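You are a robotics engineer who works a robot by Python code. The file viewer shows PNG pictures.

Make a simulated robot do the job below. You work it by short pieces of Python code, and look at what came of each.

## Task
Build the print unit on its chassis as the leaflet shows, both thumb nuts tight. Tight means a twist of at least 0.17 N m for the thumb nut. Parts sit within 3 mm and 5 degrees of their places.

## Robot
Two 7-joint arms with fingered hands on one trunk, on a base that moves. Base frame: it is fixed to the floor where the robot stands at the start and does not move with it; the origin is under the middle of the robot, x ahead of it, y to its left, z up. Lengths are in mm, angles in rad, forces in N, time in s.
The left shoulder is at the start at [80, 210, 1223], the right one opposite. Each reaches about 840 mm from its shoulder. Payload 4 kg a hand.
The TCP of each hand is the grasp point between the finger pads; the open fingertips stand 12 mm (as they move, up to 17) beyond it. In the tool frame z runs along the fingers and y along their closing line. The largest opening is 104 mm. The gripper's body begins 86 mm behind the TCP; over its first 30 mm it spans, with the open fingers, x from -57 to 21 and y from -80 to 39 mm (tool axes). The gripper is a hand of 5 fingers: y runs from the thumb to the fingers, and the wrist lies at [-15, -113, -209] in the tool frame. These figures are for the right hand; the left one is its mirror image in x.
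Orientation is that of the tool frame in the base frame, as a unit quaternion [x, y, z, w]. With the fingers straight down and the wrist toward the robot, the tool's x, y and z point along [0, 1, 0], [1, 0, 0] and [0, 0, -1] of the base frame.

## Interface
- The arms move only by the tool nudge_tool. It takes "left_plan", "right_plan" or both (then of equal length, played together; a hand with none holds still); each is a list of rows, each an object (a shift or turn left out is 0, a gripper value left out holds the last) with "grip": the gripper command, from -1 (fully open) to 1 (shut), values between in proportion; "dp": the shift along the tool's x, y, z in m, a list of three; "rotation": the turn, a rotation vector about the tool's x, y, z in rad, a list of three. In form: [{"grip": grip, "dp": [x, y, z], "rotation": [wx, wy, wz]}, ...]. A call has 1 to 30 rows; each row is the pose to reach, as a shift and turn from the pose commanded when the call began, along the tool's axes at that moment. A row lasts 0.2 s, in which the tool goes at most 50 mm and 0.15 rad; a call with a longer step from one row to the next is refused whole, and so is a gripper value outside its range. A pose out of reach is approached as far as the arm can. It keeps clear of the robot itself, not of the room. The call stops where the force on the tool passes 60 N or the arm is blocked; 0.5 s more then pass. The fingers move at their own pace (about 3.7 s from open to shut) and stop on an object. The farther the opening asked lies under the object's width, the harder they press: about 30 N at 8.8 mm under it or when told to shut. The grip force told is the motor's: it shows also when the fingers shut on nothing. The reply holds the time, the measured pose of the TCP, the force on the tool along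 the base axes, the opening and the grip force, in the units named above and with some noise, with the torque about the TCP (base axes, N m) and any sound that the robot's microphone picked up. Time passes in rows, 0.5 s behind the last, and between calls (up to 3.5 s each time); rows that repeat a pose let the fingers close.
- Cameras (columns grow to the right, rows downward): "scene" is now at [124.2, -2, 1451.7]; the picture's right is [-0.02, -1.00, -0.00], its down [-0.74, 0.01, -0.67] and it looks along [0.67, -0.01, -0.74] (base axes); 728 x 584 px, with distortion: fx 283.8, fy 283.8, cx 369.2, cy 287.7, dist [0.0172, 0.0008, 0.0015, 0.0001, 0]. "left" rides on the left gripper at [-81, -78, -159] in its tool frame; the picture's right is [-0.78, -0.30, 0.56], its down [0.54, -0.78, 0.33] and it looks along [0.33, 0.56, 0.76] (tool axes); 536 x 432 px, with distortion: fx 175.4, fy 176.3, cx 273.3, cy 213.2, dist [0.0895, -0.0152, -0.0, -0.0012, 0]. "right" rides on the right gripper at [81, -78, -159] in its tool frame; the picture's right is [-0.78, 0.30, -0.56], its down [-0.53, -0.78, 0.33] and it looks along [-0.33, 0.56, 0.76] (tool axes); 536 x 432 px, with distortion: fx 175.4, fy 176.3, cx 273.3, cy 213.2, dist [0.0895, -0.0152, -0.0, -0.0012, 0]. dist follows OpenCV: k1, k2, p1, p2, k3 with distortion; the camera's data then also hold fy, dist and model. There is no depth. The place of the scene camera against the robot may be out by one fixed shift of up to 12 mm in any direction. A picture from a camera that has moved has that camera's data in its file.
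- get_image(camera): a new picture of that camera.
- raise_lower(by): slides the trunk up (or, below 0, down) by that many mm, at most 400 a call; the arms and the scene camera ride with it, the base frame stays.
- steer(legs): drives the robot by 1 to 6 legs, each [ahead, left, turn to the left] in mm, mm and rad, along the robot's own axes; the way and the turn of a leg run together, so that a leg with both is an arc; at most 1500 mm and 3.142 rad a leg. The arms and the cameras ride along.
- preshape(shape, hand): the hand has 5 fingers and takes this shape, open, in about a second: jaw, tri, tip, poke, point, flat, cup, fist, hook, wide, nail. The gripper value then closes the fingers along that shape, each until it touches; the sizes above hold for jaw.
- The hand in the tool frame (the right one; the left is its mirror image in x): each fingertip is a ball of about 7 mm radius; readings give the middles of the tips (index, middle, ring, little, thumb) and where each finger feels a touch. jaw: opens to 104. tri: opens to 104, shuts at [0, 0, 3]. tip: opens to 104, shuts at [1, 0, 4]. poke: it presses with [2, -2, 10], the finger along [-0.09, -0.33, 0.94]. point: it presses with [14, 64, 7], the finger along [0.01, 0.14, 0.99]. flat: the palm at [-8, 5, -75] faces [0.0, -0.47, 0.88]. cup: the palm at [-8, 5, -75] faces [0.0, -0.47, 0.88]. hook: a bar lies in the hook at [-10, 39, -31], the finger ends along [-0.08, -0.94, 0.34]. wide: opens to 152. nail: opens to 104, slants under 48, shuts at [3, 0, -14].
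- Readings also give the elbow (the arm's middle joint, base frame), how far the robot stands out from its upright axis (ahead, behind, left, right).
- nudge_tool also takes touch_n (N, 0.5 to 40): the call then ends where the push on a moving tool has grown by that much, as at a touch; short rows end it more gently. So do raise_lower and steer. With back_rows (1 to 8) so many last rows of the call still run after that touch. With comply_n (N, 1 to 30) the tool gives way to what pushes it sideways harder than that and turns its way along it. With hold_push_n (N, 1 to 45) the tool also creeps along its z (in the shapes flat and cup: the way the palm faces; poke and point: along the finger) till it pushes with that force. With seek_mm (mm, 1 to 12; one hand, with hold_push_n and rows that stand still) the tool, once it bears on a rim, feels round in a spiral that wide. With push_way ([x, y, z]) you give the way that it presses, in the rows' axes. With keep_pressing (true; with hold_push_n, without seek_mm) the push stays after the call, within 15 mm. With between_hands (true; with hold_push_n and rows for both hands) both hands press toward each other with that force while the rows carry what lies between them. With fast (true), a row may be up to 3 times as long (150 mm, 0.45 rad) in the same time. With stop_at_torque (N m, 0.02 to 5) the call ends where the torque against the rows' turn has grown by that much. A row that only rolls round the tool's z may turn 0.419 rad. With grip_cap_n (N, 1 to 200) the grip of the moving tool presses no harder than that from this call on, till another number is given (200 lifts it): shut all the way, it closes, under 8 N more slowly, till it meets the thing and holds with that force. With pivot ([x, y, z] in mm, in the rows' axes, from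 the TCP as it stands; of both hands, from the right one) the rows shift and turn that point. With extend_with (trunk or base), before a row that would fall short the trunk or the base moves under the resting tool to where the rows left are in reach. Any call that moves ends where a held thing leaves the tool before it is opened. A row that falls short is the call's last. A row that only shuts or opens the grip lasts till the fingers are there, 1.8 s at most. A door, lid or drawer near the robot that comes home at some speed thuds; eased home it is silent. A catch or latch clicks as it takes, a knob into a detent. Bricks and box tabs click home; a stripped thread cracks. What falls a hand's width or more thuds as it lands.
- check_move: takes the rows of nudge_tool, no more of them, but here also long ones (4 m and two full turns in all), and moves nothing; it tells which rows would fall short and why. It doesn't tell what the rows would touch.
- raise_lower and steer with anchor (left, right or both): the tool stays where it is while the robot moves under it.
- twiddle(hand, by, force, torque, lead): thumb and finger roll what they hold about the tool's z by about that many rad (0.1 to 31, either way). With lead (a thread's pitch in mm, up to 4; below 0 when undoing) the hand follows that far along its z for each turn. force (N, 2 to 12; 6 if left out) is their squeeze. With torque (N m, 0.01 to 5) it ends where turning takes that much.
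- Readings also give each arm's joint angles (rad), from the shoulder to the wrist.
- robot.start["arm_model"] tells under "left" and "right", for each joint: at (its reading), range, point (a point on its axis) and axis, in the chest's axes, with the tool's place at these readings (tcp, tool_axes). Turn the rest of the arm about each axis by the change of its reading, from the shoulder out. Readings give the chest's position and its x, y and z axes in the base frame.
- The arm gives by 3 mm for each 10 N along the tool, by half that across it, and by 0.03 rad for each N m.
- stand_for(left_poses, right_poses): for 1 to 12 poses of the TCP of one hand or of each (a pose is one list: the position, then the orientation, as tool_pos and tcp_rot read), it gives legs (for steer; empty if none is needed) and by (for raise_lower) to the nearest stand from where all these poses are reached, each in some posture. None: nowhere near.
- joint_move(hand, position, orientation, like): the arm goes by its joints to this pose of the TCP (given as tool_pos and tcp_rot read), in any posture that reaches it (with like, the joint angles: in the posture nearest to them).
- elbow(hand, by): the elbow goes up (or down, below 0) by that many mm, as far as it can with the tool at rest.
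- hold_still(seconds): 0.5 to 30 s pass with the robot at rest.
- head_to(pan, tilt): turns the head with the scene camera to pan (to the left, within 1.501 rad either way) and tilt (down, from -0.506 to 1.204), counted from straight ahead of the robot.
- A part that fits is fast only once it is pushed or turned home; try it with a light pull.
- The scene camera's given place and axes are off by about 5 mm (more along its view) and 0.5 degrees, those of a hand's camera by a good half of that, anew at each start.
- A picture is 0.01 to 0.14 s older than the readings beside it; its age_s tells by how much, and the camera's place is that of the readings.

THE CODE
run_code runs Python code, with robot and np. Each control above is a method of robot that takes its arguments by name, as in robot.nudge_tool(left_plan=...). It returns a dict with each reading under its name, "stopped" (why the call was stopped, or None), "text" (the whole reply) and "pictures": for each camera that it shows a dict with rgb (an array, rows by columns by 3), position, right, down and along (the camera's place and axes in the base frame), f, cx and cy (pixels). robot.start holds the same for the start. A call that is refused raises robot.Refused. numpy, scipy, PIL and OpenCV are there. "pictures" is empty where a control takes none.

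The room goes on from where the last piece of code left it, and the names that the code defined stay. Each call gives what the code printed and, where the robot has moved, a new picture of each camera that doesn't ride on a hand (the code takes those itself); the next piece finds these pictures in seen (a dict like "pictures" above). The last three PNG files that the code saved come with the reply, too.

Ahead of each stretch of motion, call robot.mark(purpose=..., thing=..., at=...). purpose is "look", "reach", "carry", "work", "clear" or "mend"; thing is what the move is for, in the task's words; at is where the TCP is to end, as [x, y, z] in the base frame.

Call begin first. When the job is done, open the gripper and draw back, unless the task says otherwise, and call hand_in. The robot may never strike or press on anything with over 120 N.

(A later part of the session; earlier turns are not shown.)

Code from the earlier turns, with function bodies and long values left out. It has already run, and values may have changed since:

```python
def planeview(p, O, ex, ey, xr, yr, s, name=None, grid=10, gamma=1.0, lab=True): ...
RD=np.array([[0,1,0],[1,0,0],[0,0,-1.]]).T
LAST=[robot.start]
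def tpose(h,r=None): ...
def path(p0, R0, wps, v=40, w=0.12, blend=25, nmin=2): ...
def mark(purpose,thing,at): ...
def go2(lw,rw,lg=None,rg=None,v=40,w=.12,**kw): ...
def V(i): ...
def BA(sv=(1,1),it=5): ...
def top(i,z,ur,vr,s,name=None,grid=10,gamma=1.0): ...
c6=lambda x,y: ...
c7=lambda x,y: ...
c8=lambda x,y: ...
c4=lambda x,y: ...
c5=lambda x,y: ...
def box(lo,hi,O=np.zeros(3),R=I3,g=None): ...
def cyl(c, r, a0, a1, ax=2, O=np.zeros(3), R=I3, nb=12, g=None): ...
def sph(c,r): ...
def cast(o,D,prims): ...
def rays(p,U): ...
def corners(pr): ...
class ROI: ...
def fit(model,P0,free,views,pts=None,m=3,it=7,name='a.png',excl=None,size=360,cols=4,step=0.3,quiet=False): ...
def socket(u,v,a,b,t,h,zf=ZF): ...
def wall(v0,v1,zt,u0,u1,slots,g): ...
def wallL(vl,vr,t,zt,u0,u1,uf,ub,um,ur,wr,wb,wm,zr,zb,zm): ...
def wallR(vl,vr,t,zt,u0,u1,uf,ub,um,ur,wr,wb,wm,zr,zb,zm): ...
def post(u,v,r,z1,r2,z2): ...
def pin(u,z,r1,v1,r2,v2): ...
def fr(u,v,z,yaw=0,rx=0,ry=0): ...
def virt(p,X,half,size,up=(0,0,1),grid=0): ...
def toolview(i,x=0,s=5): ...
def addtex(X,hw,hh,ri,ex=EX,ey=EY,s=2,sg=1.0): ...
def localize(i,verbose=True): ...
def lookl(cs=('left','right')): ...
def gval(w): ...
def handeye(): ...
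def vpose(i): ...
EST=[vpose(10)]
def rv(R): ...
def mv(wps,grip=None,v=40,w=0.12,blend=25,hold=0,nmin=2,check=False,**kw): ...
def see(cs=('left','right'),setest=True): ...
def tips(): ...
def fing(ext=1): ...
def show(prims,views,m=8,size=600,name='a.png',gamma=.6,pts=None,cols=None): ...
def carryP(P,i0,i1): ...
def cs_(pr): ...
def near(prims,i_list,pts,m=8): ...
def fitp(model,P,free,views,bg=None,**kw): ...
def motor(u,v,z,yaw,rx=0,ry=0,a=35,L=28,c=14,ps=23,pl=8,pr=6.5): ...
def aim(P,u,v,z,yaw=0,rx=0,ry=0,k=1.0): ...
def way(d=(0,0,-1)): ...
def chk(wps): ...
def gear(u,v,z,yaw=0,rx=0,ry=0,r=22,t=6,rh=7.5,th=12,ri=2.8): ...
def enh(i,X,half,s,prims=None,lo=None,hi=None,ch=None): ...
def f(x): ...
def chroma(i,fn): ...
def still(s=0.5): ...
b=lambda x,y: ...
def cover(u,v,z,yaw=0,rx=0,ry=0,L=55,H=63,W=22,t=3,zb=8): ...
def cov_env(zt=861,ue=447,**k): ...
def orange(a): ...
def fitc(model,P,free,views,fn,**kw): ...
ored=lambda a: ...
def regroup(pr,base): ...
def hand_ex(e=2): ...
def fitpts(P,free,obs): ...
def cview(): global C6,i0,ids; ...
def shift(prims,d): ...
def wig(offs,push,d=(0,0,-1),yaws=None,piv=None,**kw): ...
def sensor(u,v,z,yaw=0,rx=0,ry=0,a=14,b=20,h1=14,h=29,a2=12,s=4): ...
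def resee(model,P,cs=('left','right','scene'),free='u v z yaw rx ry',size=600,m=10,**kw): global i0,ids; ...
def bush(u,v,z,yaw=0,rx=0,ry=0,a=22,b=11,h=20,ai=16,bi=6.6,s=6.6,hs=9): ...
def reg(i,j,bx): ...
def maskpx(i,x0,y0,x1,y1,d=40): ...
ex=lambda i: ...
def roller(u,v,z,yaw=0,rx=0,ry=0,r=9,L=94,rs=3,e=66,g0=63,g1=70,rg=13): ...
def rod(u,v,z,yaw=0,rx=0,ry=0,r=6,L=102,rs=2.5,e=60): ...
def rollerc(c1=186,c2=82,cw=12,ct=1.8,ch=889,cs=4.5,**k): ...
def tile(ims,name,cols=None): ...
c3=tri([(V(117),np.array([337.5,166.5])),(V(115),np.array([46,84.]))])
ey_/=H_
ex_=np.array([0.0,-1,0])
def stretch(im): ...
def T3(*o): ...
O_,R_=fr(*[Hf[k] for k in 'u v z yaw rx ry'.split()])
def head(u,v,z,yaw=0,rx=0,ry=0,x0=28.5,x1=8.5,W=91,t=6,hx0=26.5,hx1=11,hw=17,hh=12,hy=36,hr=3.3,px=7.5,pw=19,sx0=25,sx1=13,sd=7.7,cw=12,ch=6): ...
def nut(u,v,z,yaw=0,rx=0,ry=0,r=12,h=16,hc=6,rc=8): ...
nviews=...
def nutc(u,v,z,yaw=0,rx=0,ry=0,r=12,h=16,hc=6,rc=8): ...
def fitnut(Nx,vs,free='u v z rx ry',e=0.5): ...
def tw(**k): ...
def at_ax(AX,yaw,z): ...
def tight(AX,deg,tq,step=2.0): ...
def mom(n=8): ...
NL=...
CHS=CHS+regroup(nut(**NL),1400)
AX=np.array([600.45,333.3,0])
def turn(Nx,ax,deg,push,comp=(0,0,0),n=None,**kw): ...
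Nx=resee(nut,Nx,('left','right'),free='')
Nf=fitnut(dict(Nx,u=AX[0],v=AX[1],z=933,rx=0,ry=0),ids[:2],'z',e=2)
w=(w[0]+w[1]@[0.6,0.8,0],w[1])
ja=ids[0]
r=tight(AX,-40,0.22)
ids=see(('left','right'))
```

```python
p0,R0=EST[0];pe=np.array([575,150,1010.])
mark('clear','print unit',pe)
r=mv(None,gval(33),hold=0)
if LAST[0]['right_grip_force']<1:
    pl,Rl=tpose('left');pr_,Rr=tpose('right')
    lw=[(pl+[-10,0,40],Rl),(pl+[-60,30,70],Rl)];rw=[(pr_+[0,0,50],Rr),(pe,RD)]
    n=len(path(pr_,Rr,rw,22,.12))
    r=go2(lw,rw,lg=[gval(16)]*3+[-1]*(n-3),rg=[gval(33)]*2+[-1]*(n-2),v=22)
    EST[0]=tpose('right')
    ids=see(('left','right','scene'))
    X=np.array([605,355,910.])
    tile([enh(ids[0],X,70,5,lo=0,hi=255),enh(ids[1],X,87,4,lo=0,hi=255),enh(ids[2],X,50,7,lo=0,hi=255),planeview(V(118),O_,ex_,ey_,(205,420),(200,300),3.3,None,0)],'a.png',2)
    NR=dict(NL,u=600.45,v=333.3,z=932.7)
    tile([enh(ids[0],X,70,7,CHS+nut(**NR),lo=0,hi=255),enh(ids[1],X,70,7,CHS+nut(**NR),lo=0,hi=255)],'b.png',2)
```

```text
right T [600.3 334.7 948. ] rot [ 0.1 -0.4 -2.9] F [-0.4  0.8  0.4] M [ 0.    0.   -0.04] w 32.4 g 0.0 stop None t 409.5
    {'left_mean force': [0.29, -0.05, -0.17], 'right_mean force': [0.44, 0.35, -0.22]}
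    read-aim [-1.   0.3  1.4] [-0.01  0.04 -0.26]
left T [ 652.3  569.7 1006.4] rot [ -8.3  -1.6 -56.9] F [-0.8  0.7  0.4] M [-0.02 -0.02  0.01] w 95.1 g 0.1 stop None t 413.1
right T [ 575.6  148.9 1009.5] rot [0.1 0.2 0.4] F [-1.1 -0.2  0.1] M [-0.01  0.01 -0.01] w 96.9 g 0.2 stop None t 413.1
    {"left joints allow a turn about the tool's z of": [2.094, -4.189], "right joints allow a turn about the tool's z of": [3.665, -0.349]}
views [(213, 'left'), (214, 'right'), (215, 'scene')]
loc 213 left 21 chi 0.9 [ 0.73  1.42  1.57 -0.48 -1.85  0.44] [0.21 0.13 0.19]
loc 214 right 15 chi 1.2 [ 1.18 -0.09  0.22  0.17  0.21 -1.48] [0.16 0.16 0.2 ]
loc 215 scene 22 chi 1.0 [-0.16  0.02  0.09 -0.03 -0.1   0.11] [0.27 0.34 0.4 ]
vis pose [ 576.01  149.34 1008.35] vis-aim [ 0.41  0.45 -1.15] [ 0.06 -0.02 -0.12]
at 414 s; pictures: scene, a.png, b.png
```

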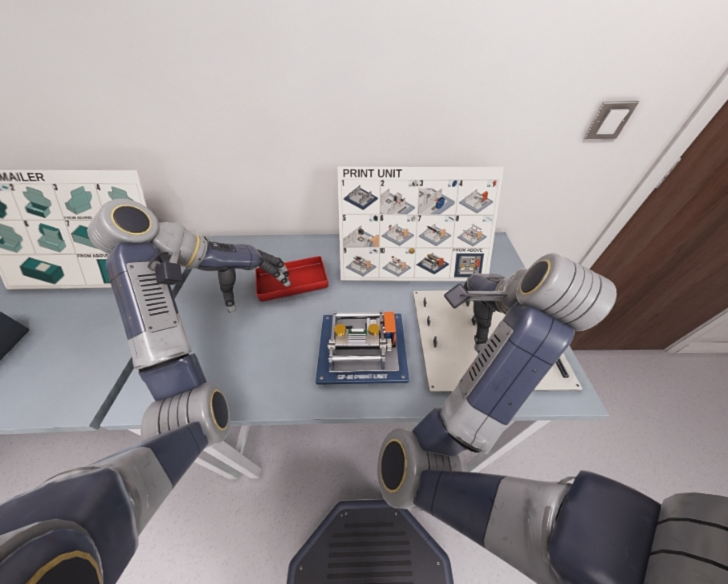

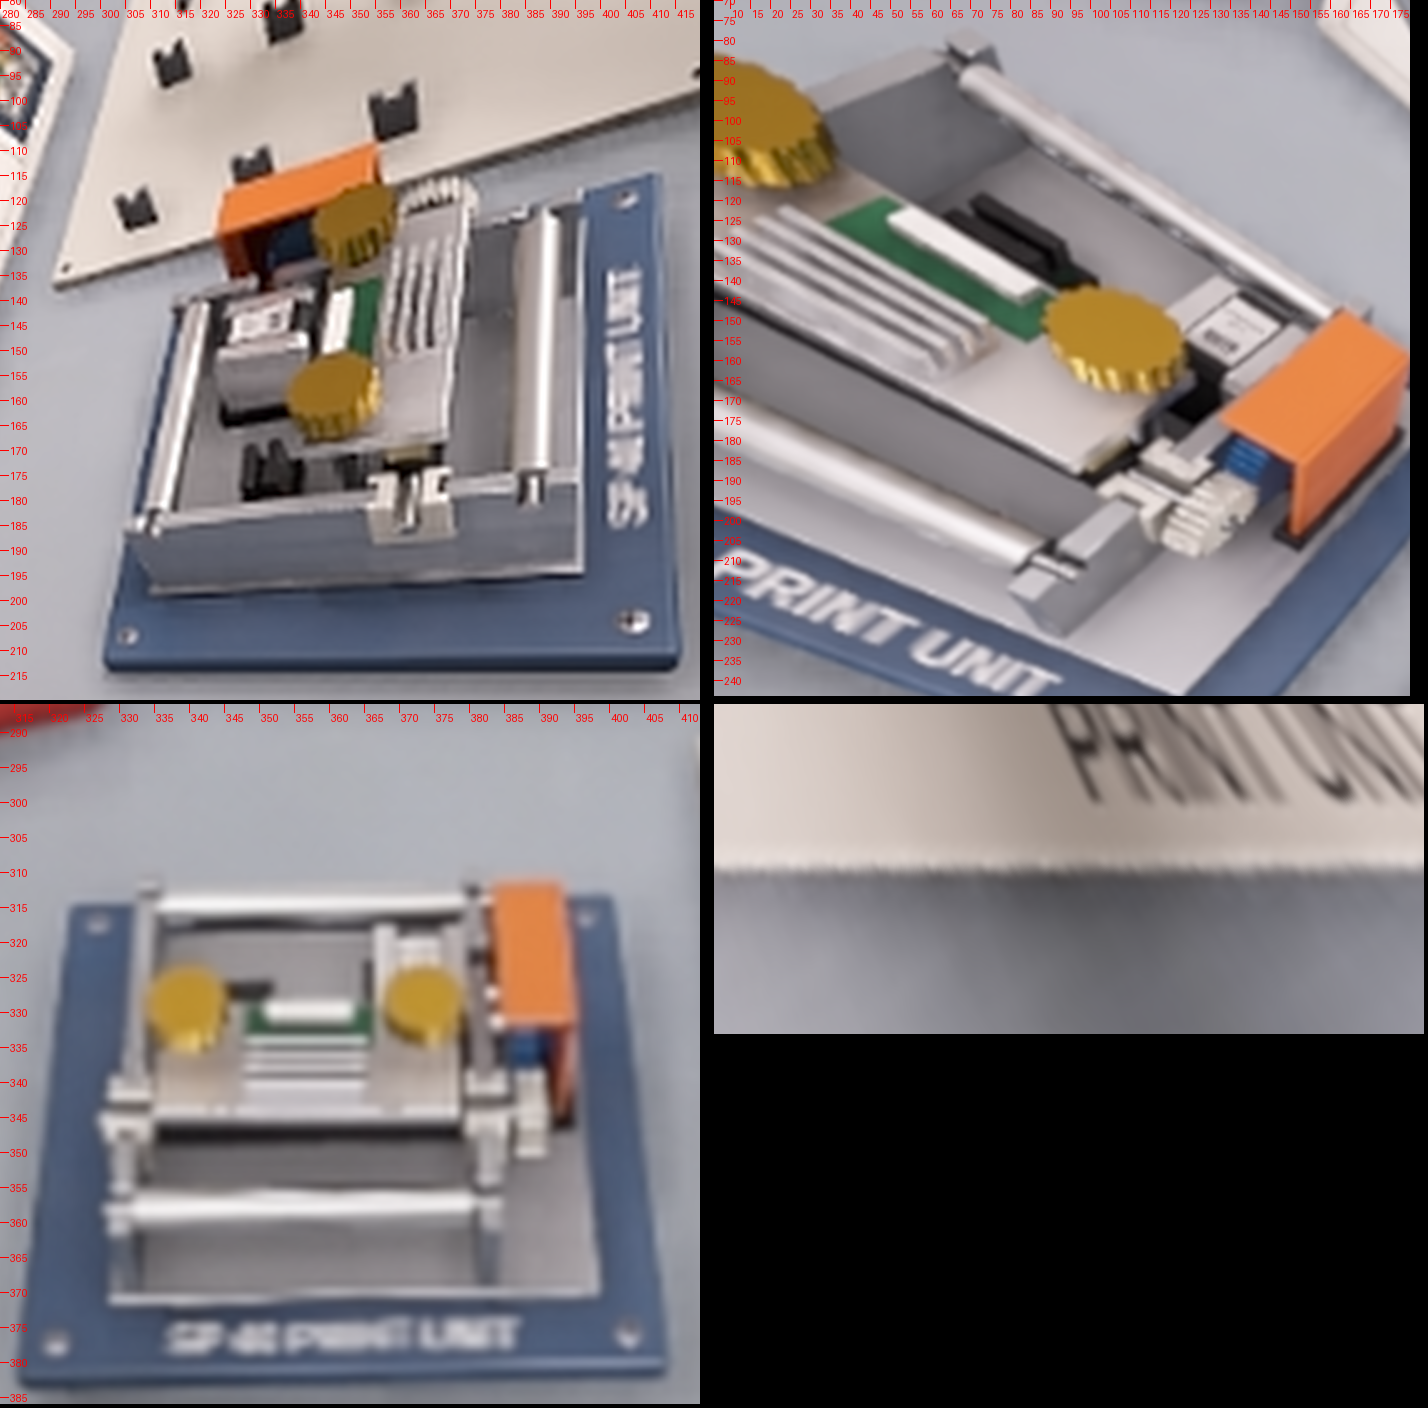

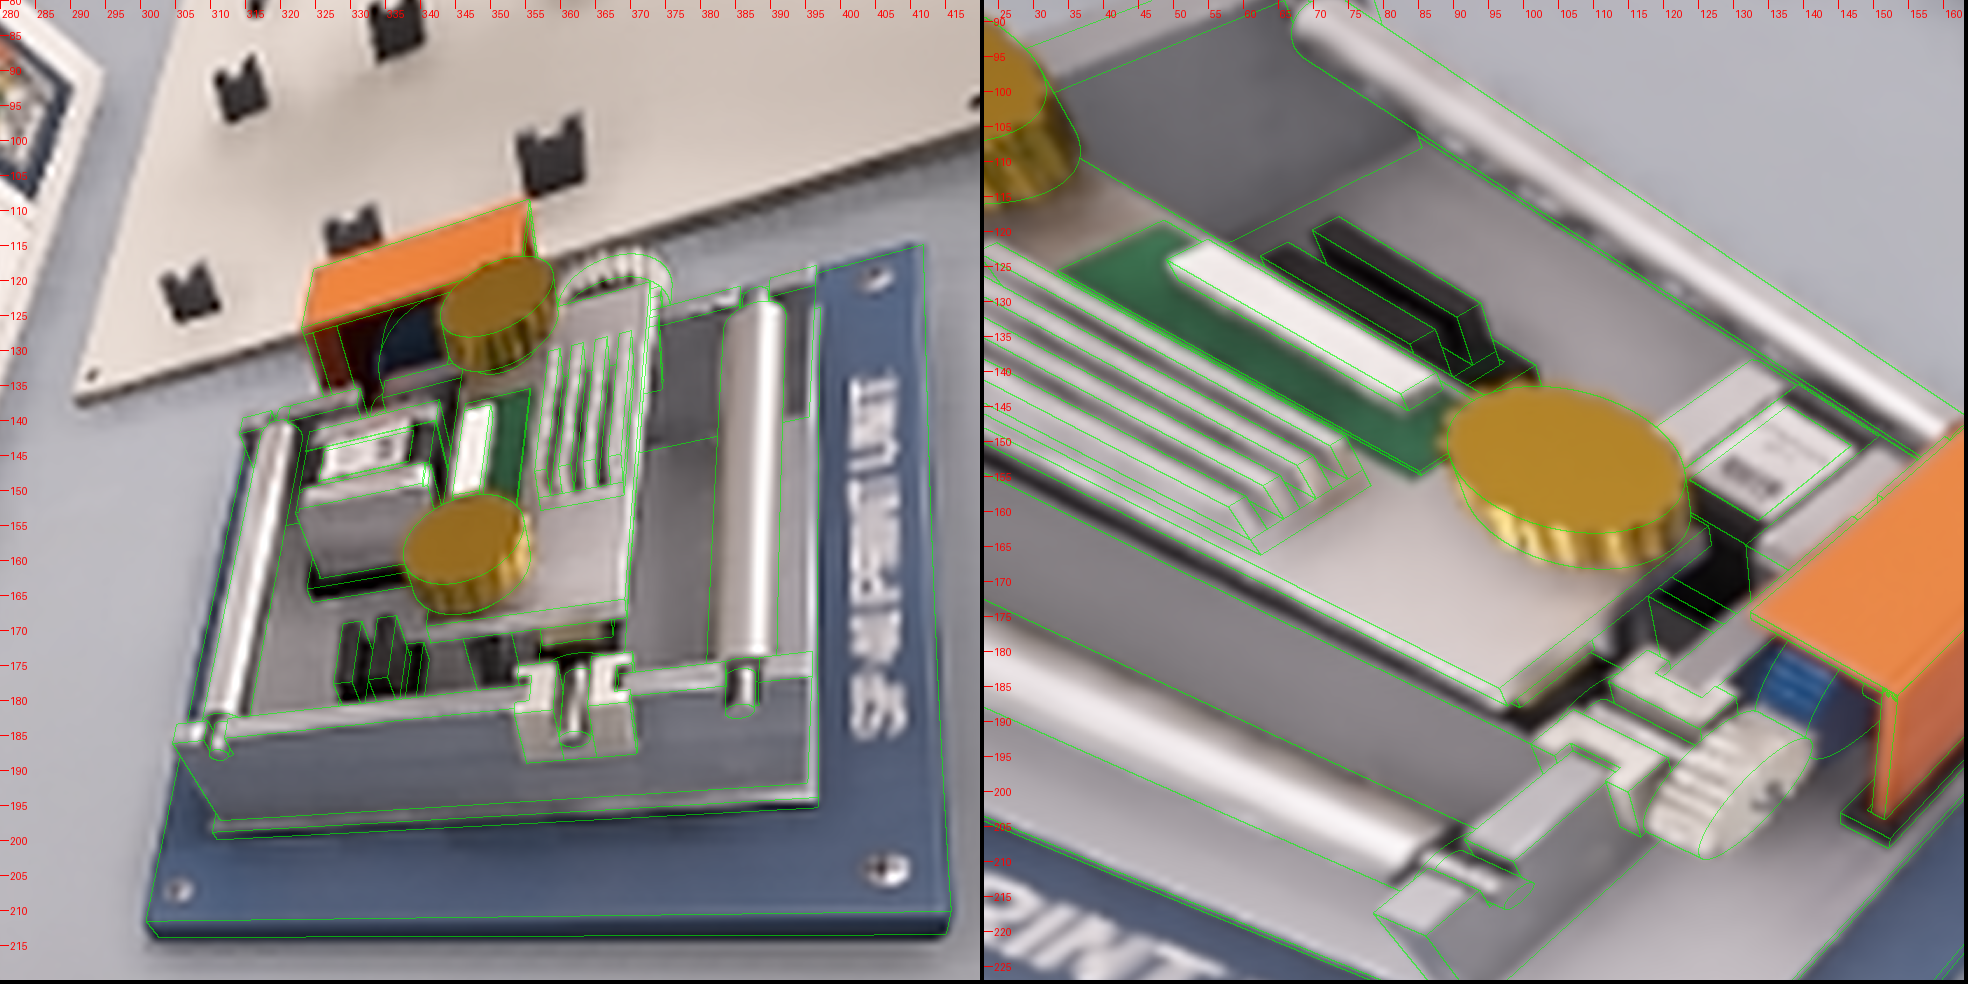

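```python
O_=c3[0]
tile([planeview(V(126),O_,ex_,ey_,(200,420),(200,300),5,None,0),top(191+2,867.6,(490,775),(-110,225),2.5,grid=0),top(189-4,867.6,(490,775),(-110,225),2.5,grid=0),top(0,867.6,(490,775),(-110,225),2.5,grid=0)],'a.png',2)
print(LAST[0]['text'].split('head pan')[1])
```

```text
, tilt: [-0.016, 0.831]
at 414 s; pictures: a.png
```

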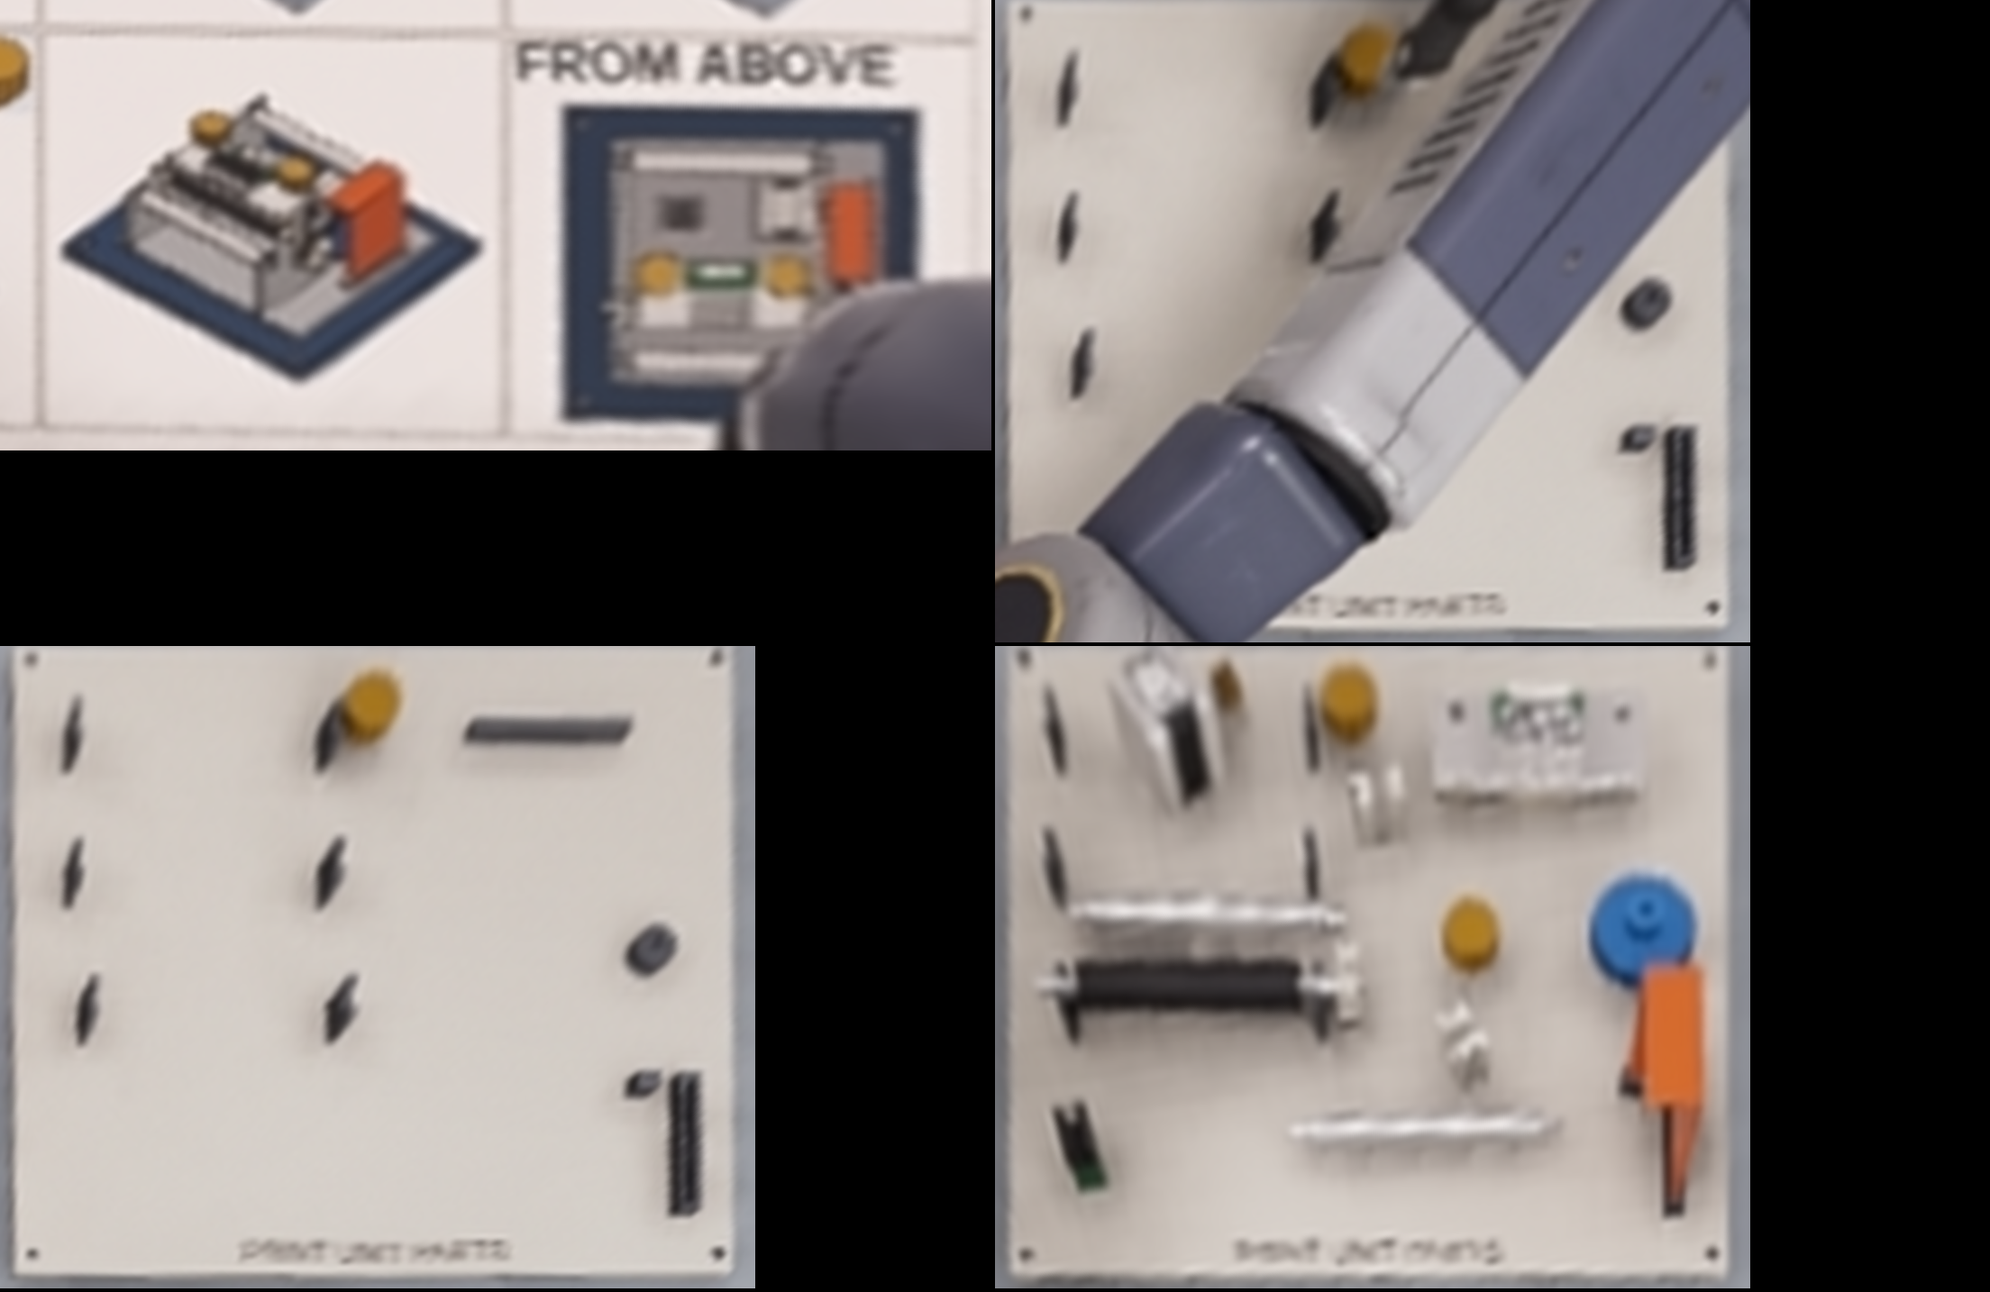

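Request:
hand_in()

```text
Handed in.
```

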